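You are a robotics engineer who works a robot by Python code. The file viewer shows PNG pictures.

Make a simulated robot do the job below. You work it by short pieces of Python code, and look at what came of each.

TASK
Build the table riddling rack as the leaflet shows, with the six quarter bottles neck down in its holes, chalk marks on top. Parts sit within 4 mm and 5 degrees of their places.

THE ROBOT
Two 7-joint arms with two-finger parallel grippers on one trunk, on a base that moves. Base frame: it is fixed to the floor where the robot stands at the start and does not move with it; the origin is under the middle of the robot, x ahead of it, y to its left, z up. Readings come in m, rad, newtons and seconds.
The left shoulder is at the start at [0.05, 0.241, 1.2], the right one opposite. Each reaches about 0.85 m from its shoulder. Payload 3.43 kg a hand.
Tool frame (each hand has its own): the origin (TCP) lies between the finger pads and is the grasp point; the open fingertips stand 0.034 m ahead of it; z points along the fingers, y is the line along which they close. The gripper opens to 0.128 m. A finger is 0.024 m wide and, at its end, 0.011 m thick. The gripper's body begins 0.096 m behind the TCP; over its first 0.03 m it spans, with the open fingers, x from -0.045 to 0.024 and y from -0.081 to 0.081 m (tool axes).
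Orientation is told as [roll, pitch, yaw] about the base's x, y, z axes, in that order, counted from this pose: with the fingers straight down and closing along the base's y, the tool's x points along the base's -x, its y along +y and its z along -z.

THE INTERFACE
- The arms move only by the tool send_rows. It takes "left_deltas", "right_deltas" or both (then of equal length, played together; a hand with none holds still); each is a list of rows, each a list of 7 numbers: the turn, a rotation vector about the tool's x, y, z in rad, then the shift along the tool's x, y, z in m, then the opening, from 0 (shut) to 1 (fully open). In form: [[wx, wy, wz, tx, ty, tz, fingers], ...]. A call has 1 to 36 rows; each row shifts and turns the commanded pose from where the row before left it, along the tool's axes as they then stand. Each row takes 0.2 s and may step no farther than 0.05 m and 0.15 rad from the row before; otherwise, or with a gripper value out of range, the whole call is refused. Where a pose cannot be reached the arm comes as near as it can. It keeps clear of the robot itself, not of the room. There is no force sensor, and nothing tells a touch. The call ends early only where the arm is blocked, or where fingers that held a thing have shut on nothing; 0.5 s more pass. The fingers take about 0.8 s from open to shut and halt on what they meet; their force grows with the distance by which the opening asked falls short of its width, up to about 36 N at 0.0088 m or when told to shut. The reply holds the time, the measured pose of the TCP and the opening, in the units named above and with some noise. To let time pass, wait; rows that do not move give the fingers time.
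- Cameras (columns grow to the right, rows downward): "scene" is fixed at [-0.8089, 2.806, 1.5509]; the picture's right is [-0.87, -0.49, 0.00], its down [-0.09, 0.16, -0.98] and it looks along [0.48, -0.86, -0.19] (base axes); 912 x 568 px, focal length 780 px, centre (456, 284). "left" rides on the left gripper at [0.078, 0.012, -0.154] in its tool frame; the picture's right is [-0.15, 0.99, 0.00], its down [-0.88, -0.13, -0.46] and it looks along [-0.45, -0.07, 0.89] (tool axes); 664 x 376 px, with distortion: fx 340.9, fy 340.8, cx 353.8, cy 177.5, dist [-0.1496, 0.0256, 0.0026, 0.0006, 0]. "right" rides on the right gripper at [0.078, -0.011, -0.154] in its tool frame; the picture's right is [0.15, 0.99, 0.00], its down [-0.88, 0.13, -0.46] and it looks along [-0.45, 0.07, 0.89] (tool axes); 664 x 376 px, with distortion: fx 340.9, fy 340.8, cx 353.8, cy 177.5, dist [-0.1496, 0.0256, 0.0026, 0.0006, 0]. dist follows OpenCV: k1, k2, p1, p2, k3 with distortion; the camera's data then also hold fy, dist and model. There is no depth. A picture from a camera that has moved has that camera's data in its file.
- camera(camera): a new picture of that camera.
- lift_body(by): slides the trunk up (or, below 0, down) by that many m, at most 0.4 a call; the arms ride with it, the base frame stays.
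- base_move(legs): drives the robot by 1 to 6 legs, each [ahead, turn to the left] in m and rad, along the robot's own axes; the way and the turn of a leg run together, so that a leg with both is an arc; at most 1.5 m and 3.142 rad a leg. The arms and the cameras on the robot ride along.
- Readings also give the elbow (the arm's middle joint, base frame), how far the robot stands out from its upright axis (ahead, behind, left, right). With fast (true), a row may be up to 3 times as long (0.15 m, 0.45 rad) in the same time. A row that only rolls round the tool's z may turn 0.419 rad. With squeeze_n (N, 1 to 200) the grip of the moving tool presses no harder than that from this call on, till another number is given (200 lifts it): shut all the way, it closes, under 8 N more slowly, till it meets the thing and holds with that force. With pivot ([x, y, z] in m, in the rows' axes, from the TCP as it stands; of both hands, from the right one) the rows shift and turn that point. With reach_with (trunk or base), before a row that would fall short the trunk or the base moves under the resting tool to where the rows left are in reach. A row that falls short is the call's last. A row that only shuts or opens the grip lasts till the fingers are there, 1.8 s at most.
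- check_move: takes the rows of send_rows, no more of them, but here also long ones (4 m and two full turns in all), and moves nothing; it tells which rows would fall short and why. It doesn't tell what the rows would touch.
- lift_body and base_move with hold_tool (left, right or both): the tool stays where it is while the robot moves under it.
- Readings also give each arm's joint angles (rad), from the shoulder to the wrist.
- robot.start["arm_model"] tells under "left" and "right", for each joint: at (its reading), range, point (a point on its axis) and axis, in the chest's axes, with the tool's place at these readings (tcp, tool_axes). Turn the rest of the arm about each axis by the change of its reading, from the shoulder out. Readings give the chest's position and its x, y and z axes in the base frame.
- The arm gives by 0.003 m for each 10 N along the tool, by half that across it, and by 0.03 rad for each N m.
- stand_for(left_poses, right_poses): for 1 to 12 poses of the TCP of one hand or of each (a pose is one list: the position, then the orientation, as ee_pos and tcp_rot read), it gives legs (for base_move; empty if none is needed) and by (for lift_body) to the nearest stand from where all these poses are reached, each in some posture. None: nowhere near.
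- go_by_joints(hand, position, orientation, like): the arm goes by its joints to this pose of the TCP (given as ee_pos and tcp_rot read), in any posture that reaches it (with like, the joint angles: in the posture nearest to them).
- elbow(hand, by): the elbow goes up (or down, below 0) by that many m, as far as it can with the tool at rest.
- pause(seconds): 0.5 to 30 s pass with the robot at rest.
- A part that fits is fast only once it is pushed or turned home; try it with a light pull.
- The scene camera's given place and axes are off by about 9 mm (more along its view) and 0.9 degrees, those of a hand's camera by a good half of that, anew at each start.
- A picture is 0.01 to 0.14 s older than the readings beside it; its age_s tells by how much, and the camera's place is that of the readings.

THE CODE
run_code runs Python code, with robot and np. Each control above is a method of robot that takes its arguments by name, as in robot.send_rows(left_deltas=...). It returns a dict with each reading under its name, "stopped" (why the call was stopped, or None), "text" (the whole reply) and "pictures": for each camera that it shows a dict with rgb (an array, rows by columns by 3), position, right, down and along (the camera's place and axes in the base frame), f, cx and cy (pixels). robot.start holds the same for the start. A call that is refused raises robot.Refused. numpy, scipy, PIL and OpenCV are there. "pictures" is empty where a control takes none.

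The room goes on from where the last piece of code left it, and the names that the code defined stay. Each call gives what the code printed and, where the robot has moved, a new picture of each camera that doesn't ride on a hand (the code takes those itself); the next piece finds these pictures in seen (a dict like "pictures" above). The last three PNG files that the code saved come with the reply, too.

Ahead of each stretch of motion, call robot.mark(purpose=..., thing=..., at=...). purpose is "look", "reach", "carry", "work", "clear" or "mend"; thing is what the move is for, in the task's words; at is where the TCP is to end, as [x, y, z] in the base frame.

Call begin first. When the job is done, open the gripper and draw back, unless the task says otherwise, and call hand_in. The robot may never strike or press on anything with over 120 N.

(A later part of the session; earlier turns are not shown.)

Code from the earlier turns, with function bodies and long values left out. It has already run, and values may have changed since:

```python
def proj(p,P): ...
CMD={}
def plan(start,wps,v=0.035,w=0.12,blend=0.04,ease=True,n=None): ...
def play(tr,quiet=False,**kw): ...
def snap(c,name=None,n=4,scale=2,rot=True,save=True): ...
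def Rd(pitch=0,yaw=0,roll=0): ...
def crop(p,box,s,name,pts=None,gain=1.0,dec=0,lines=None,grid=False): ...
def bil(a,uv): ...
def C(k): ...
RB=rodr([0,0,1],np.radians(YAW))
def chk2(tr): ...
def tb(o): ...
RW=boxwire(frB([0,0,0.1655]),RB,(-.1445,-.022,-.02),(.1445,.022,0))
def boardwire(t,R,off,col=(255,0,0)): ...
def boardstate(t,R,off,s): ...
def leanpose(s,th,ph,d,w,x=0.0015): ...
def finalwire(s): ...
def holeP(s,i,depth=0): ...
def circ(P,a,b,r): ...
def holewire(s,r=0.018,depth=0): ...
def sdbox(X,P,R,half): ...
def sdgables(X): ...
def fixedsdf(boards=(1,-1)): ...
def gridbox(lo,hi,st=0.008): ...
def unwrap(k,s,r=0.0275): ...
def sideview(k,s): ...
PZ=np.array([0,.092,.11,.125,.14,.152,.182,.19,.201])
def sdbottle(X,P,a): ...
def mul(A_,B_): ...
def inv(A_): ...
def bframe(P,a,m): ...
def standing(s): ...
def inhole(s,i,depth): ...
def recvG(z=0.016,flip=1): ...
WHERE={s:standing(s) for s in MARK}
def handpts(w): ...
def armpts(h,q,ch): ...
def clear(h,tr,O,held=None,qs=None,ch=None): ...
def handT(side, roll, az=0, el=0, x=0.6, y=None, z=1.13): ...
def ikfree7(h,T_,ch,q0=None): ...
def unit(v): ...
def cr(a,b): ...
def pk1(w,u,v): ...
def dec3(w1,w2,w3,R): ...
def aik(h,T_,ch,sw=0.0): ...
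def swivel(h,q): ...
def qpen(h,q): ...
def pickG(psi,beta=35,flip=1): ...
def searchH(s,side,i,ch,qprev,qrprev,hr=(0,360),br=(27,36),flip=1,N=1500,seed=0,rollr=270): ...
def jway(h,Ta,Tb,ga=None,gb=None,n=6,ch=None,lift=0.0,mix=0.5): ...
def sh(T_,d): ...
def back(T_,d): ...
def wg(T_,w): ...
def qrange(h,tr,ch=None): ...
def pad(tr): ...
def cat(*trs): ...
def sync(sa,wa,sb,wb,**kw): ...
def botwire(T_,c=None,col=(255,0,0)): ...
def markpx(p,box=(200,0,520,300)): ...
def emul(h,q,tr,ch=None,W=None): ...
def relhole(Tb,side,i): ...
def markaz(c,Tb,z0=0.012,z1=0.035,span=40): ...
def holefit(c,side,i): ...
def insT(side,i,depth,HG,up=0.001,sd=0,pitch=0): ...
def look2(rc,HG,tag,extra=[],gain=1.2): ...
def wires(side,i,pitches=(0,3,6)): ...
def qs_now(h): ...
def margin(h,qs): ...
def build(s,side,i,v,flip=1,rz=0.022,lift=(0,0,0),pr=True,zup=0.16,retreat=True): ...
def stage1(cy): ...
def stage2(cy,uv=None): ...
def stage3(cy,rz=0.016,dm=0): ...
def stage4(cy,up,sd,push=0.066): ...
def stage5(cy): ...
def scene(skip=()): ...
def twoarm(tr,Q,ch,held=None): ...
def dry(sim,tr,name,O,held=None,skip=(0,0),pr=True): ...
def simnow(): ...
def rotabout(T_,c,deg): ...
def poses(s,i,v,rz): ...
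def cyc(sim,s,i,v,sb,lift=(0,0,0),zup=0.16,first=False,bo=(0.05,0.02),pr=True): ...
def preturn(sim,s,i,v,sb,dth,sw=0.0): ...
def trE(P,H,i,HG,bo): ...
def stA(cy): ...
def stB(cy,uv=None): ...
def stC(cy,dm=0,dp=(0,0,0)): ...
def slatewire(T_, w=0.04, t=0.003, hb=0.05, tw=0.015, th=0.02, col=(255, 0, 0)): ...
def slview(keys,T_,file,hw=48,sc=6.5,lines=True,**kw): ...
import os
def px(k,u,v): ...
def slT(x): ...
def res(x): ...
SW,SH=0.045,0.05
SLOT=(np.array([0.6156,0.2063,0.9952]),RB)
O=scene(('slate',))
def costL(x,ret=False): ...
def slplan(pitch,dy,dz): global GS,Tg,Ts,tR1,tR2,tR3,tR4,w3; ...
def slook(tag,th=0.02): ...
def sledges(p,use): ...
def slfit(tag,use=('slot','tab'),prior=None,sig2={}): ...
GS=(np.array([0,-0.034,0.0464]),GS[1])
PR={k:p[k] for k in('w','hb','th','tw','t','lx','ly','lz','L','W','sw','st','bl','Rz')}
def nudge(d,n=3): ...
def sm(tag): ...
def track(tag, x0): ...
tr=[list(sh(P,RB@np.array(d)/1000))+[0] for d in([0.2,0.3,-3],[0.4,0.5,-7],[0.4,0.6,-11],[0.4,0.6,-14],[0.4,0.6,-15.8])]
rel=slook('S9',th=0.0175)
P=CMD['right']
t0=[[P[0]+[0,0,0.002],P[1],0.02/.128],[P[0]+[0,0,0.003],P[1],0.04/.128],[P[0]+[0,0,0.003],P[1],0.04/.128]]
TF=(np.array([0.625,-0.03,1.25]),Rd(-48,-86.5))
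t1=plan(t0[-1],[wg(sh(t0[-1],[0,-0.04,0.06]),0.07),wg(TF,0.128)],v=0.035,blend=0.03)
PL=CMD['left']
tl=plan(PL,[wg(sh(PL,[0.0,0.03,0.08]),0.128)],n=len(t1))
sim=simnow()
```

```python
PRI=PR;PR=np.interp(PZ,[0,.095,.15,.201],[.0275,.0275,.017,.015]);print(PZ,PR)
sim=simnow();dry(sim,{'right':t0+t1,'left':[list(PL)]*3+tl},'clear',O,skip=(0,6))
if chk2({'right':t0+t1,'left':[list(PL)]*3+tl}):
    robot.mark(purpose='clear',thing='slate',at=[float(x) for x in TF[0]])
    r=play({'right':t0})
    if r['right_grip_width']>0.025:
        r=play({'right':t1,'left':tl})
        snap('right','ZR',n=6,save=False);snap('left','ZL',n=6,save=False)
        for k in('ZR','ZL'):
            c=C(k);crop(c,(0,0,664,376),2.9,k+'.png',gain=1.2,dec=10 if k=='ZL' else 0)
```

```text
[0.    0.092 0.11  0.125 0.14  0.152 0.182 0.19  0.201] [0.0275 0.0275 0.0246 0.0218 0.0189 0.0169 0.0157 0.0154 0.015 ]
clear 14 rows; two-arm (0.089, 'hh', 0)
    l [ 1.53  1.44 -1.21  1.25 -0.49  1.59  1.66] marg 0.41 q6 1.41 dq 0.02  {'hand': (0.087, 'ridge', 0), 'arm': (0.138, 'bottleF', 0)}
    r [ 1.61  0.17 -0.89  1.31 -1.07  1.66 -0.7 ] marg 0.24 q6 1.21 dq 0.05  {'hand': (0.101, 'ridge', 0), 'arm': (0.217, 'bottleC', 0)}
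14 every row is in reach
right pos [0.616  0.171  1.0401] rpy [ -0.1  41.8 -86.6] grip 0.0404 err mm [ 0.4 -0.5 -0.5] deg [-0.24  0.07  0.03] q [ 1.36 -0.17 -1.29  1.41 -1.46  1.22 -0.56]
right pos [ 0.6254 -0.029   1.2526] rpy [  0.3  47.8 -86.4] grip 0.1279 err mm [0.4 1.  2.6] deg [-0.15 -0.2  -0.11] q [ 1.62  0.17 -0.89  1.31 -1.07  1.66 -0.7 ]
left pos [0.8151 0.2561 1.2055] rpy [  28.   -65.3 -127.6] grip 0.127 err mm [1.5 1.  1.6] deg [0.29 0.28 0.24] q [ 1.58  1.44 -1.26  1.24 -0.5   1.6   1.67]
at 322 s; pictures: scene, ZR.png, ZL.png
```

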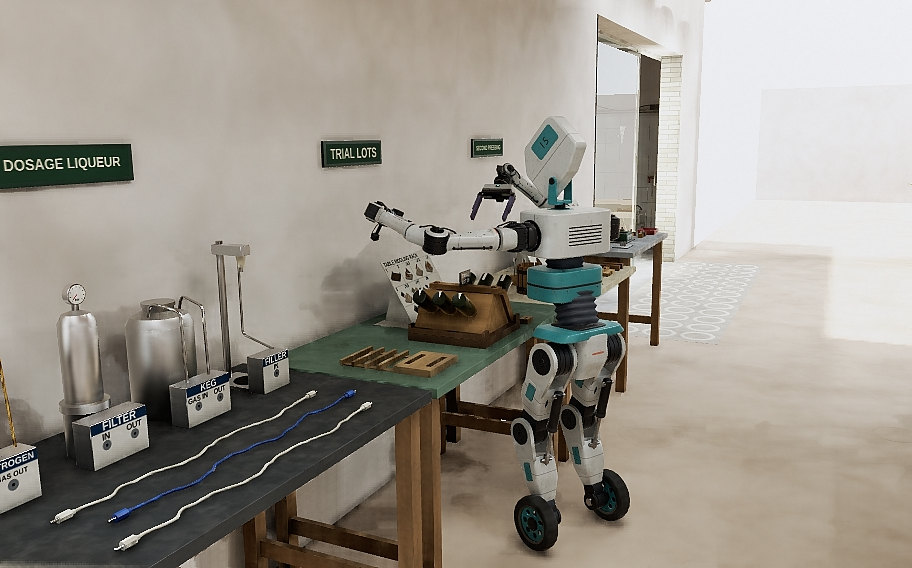

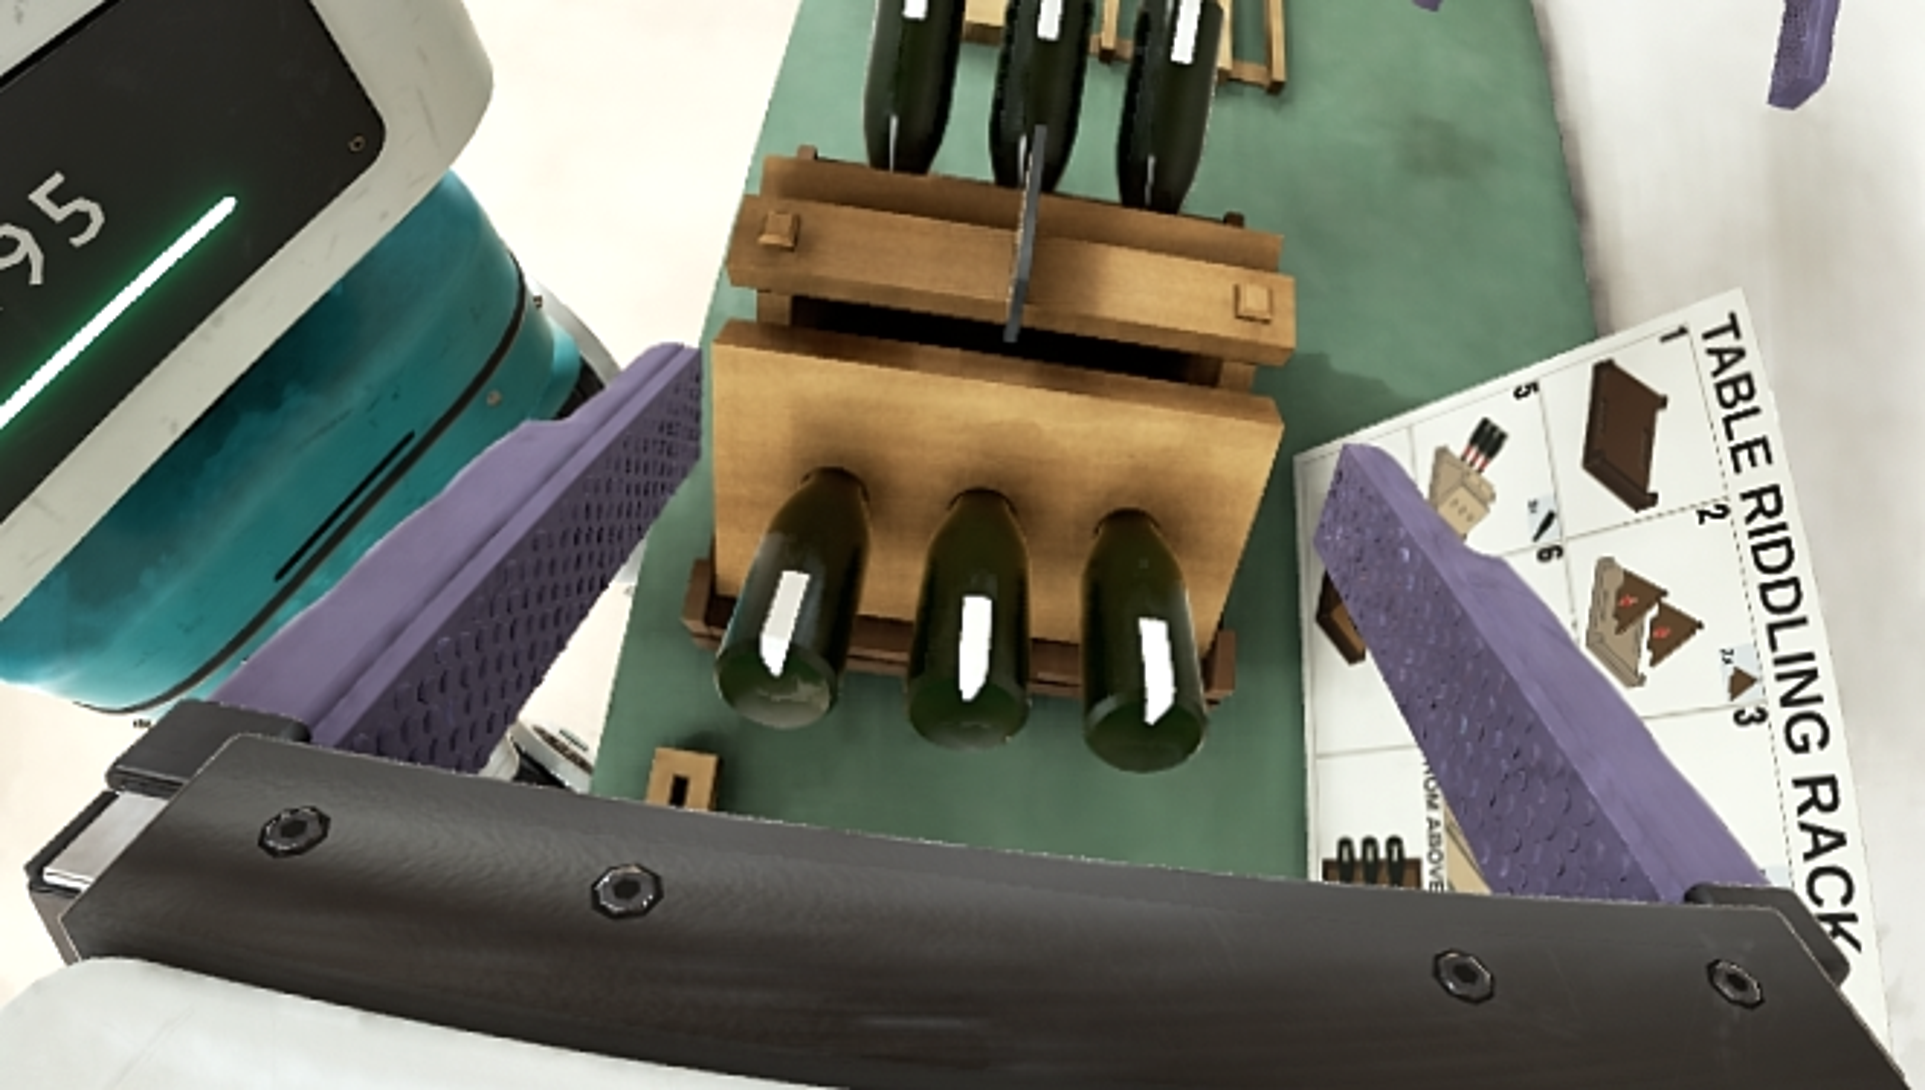

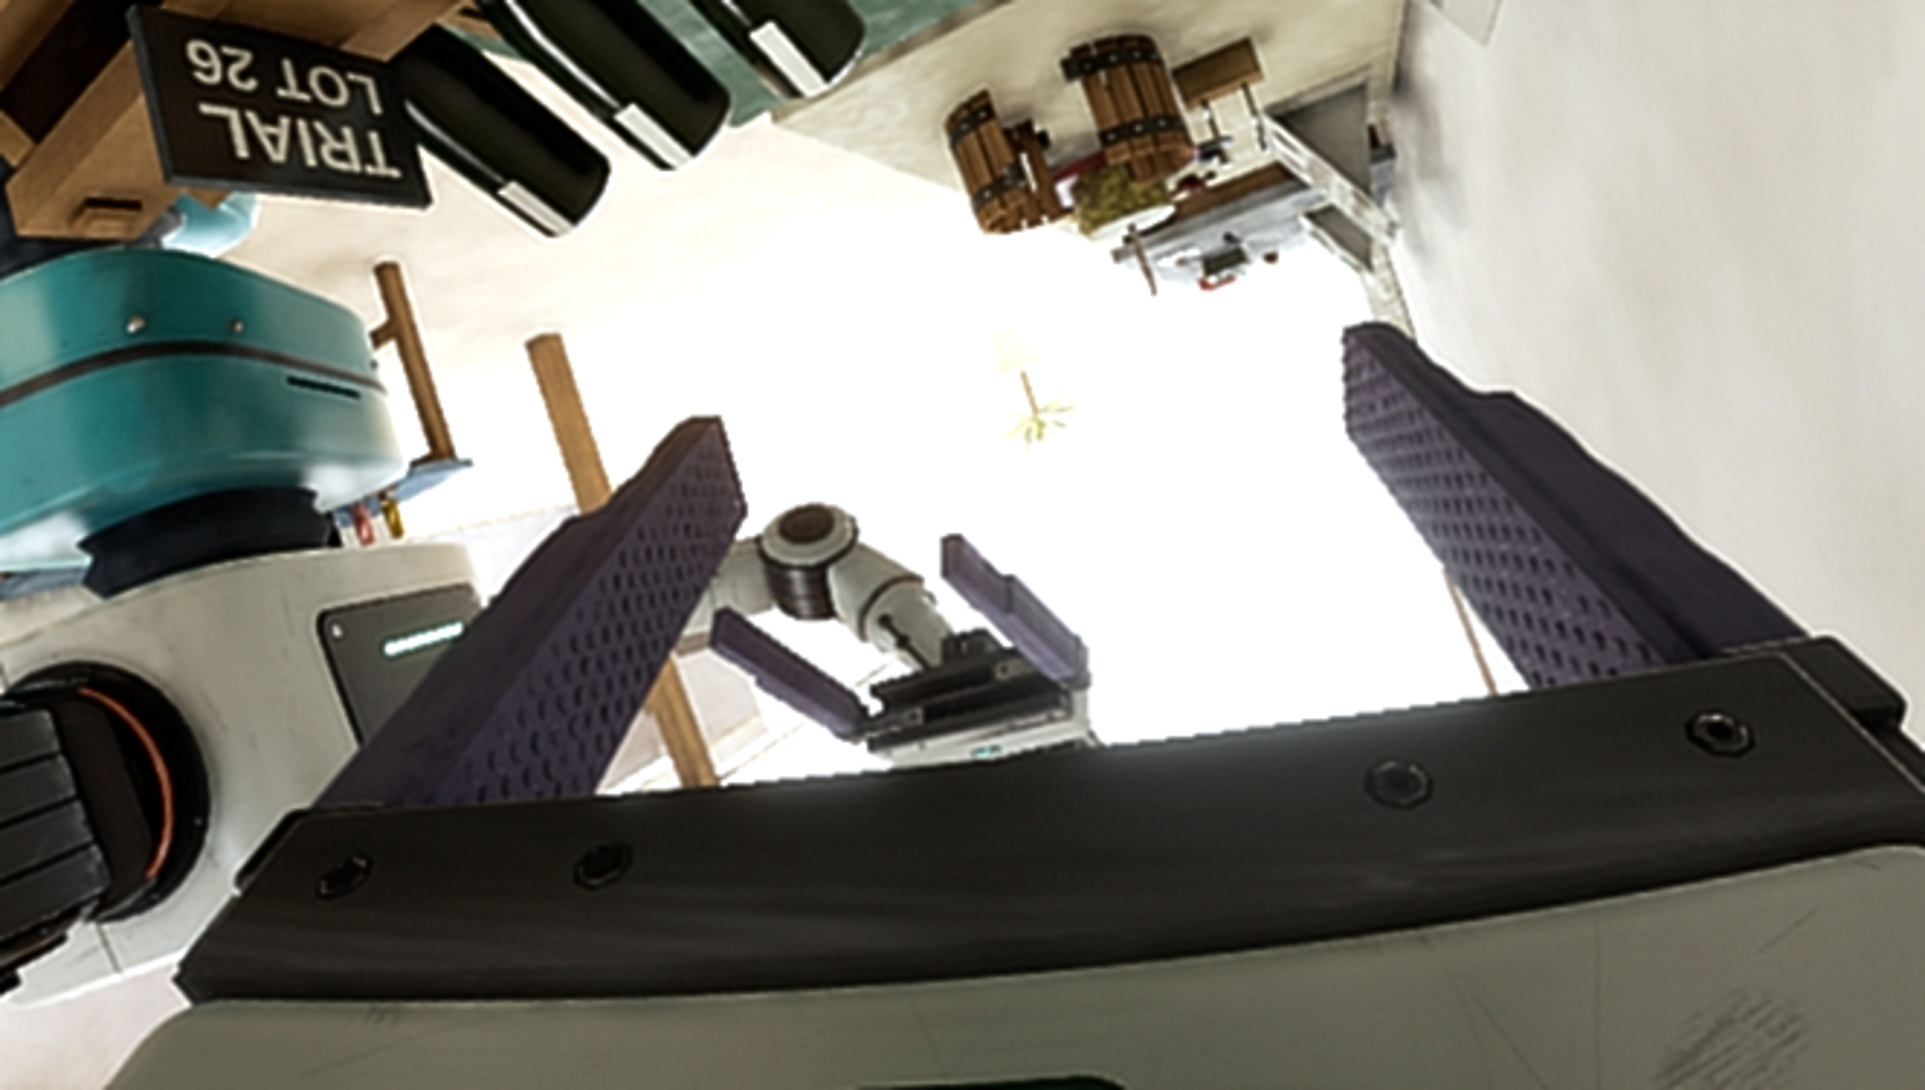

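```python
c=C('ZR');Ls=list(RW)+slatewire(SLOT,w=SW,hb=0.054,th=0.0,col=(255,255,0))
for s_ in 'ABCDEF': Ls+=botwire(WHERE[s_],c)
try:
    for s_ in(1,-1): Ls+=finalwire(s_)
except Exception as e: print(e)
crop(c,(220,0,470,290),5.5,'a.png',lines=Ls,gain=1.2)
def roll(c,T_,z0=0.022,z1=0.04):
    # mark's azimuth, measured from the middle of the bottle's own outline
    P,R=T_;v=R.T@(c['position']-P);az=np.arctan2(v[1],v[0]);n=np.array([-np.sin(az),np.cos(az),0]);g=c['rgb'].astype(float).mean(2);e=[]
    for sg in(1,-1):
        s=np.arange(.022,.034,.0001);X=P+(sg*s[None,:,None]*n+np.linspace(z0,z1+.02,14)[:,None,None]*np.array([0,0,1.]))@R.T
        G=np.gradient(bil(g,proj(c,X.reshape(-1,3)).reshape(14,-1,2)),axis=1).mean(0).clip(0)**2;e.append(sg*(s@G)/G.sum())
    off=np.mean(e);m=markaz(c,(P+R@n*off,R),z0,z1);return round(off*1000,1),round(float(m),1)
for k,ss in(('ZR','DBCA'),('L50','EF'),('F5b','AE')):
    for s_ in ss: print(k,s_,'side offset mm, mark deg',roll(C(k),WHERE[s_]))
c=C('ZL');Ls=list(RW)+slatewire(SLOT,w=SW,hb=0.054,th=0.0,col=(255,255,0))
for s_ in 'BCD': Ls+=botwire(WHERE[s_],c)
crop(c,(0,0,320,100),6,'b.png',lines=Ls,gain=1.2,dec=10)
```

```text
mark from -12.0 to 13.5
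ZR D side offset mm, mark deg (np.float64(0.3), 0.7)
mark from -12.5 to 13.5
ZR B side offset mm, mark deg (np.float64(1.3), 0.5)
mark from -12.5 to 11.5
ZR C side offset mm, mark deg (np.float64(-0.3), -0.5)
mark from -14.5 to 10.5
ZR A side offset mm, mark deg (np.float64(0.6), -2.0)
mark from -12.2 to 14.5
L50 E side offset mm, mark deg (np.float64(0.4), 1.1)
mark from -11.8 to 15.2
L50 F side offset mm, mark deg (np.float64(-0.6), 1.8)
mark from -14.3 to 11.8
F5b A side offset mm, mark deg (np.float64(0.2), -1.3)
mark from -11.8 to 13.2
F5b E side offset mm, mark deg (np.float64(0.7), 0.8)
at 322 s; pictures: a.png, b.png
```

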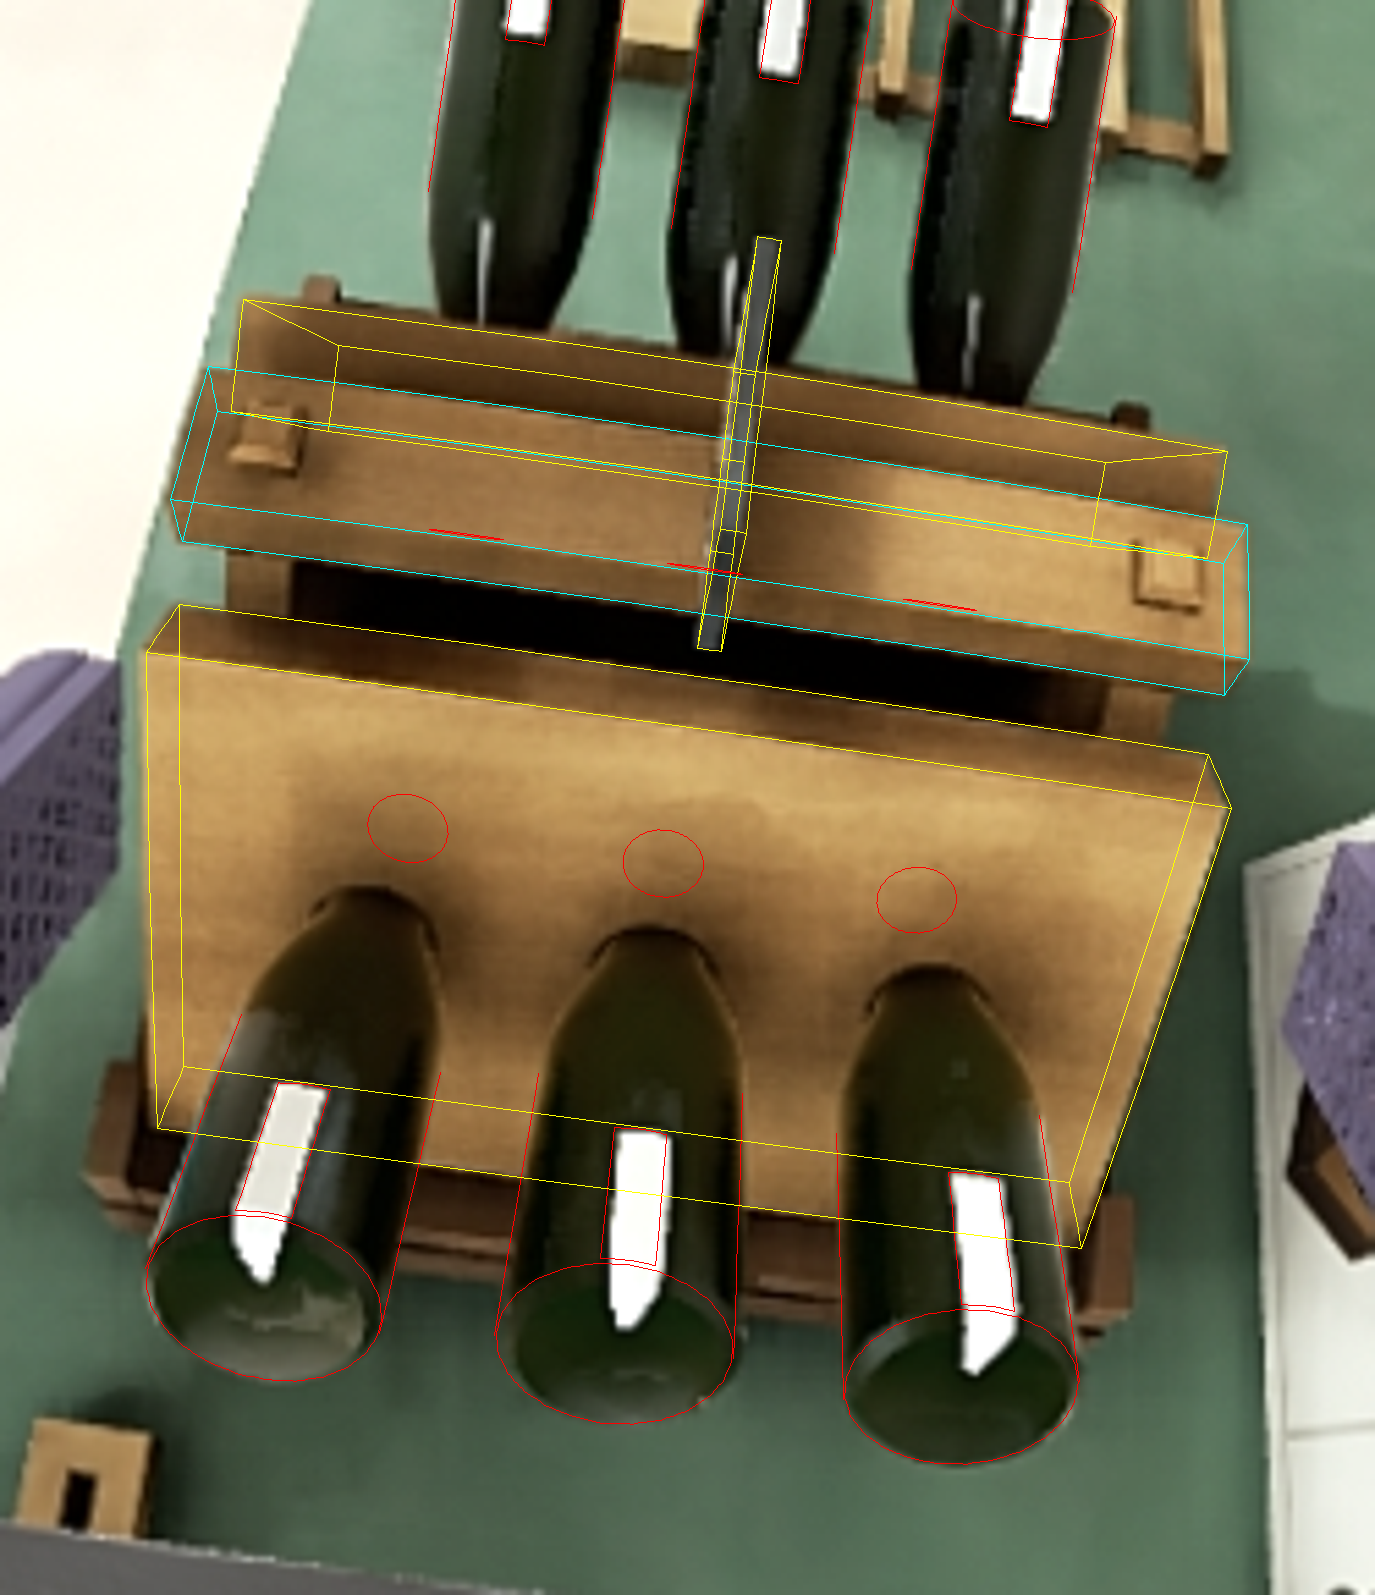

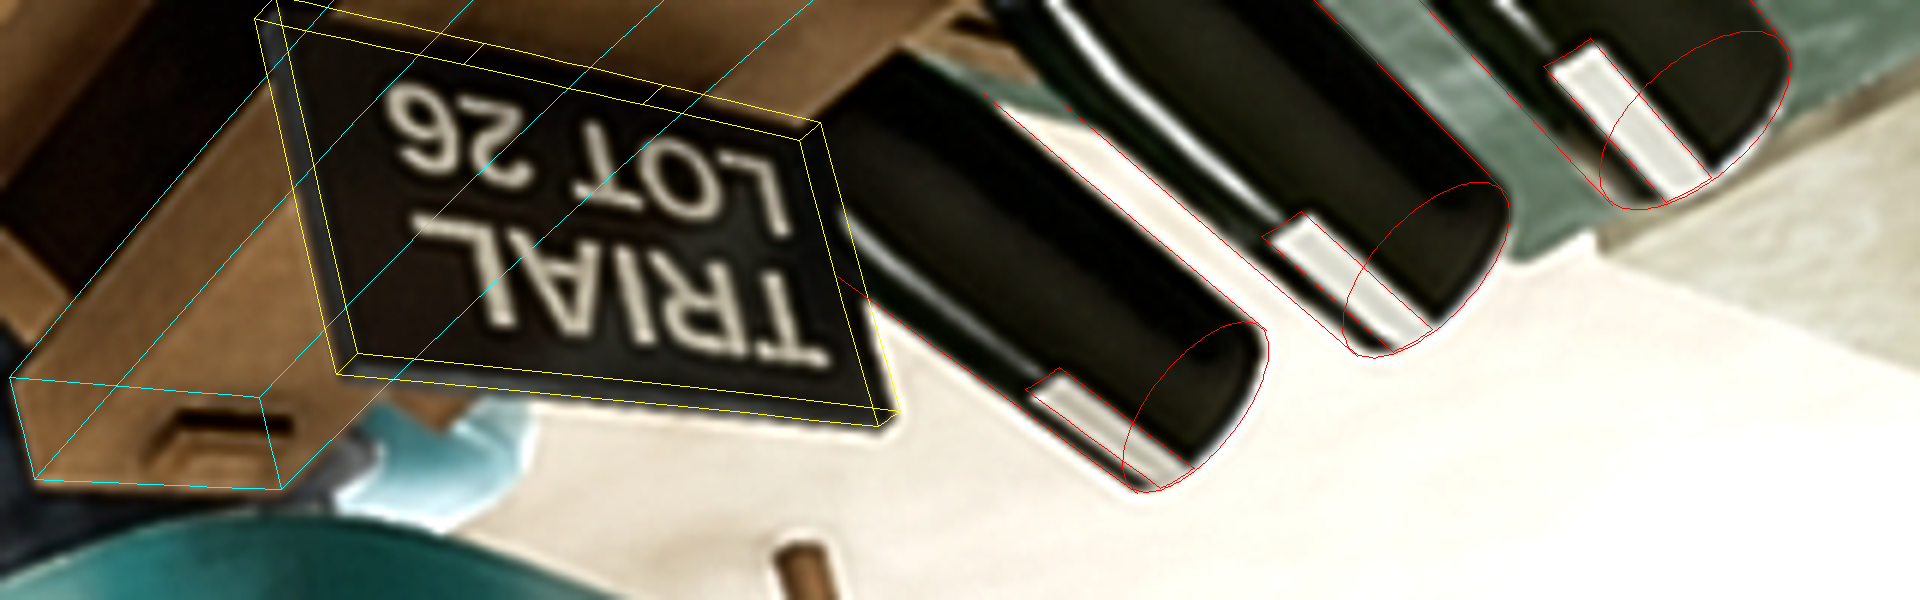

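Request:
hand_in()

```text
Handed in.
```

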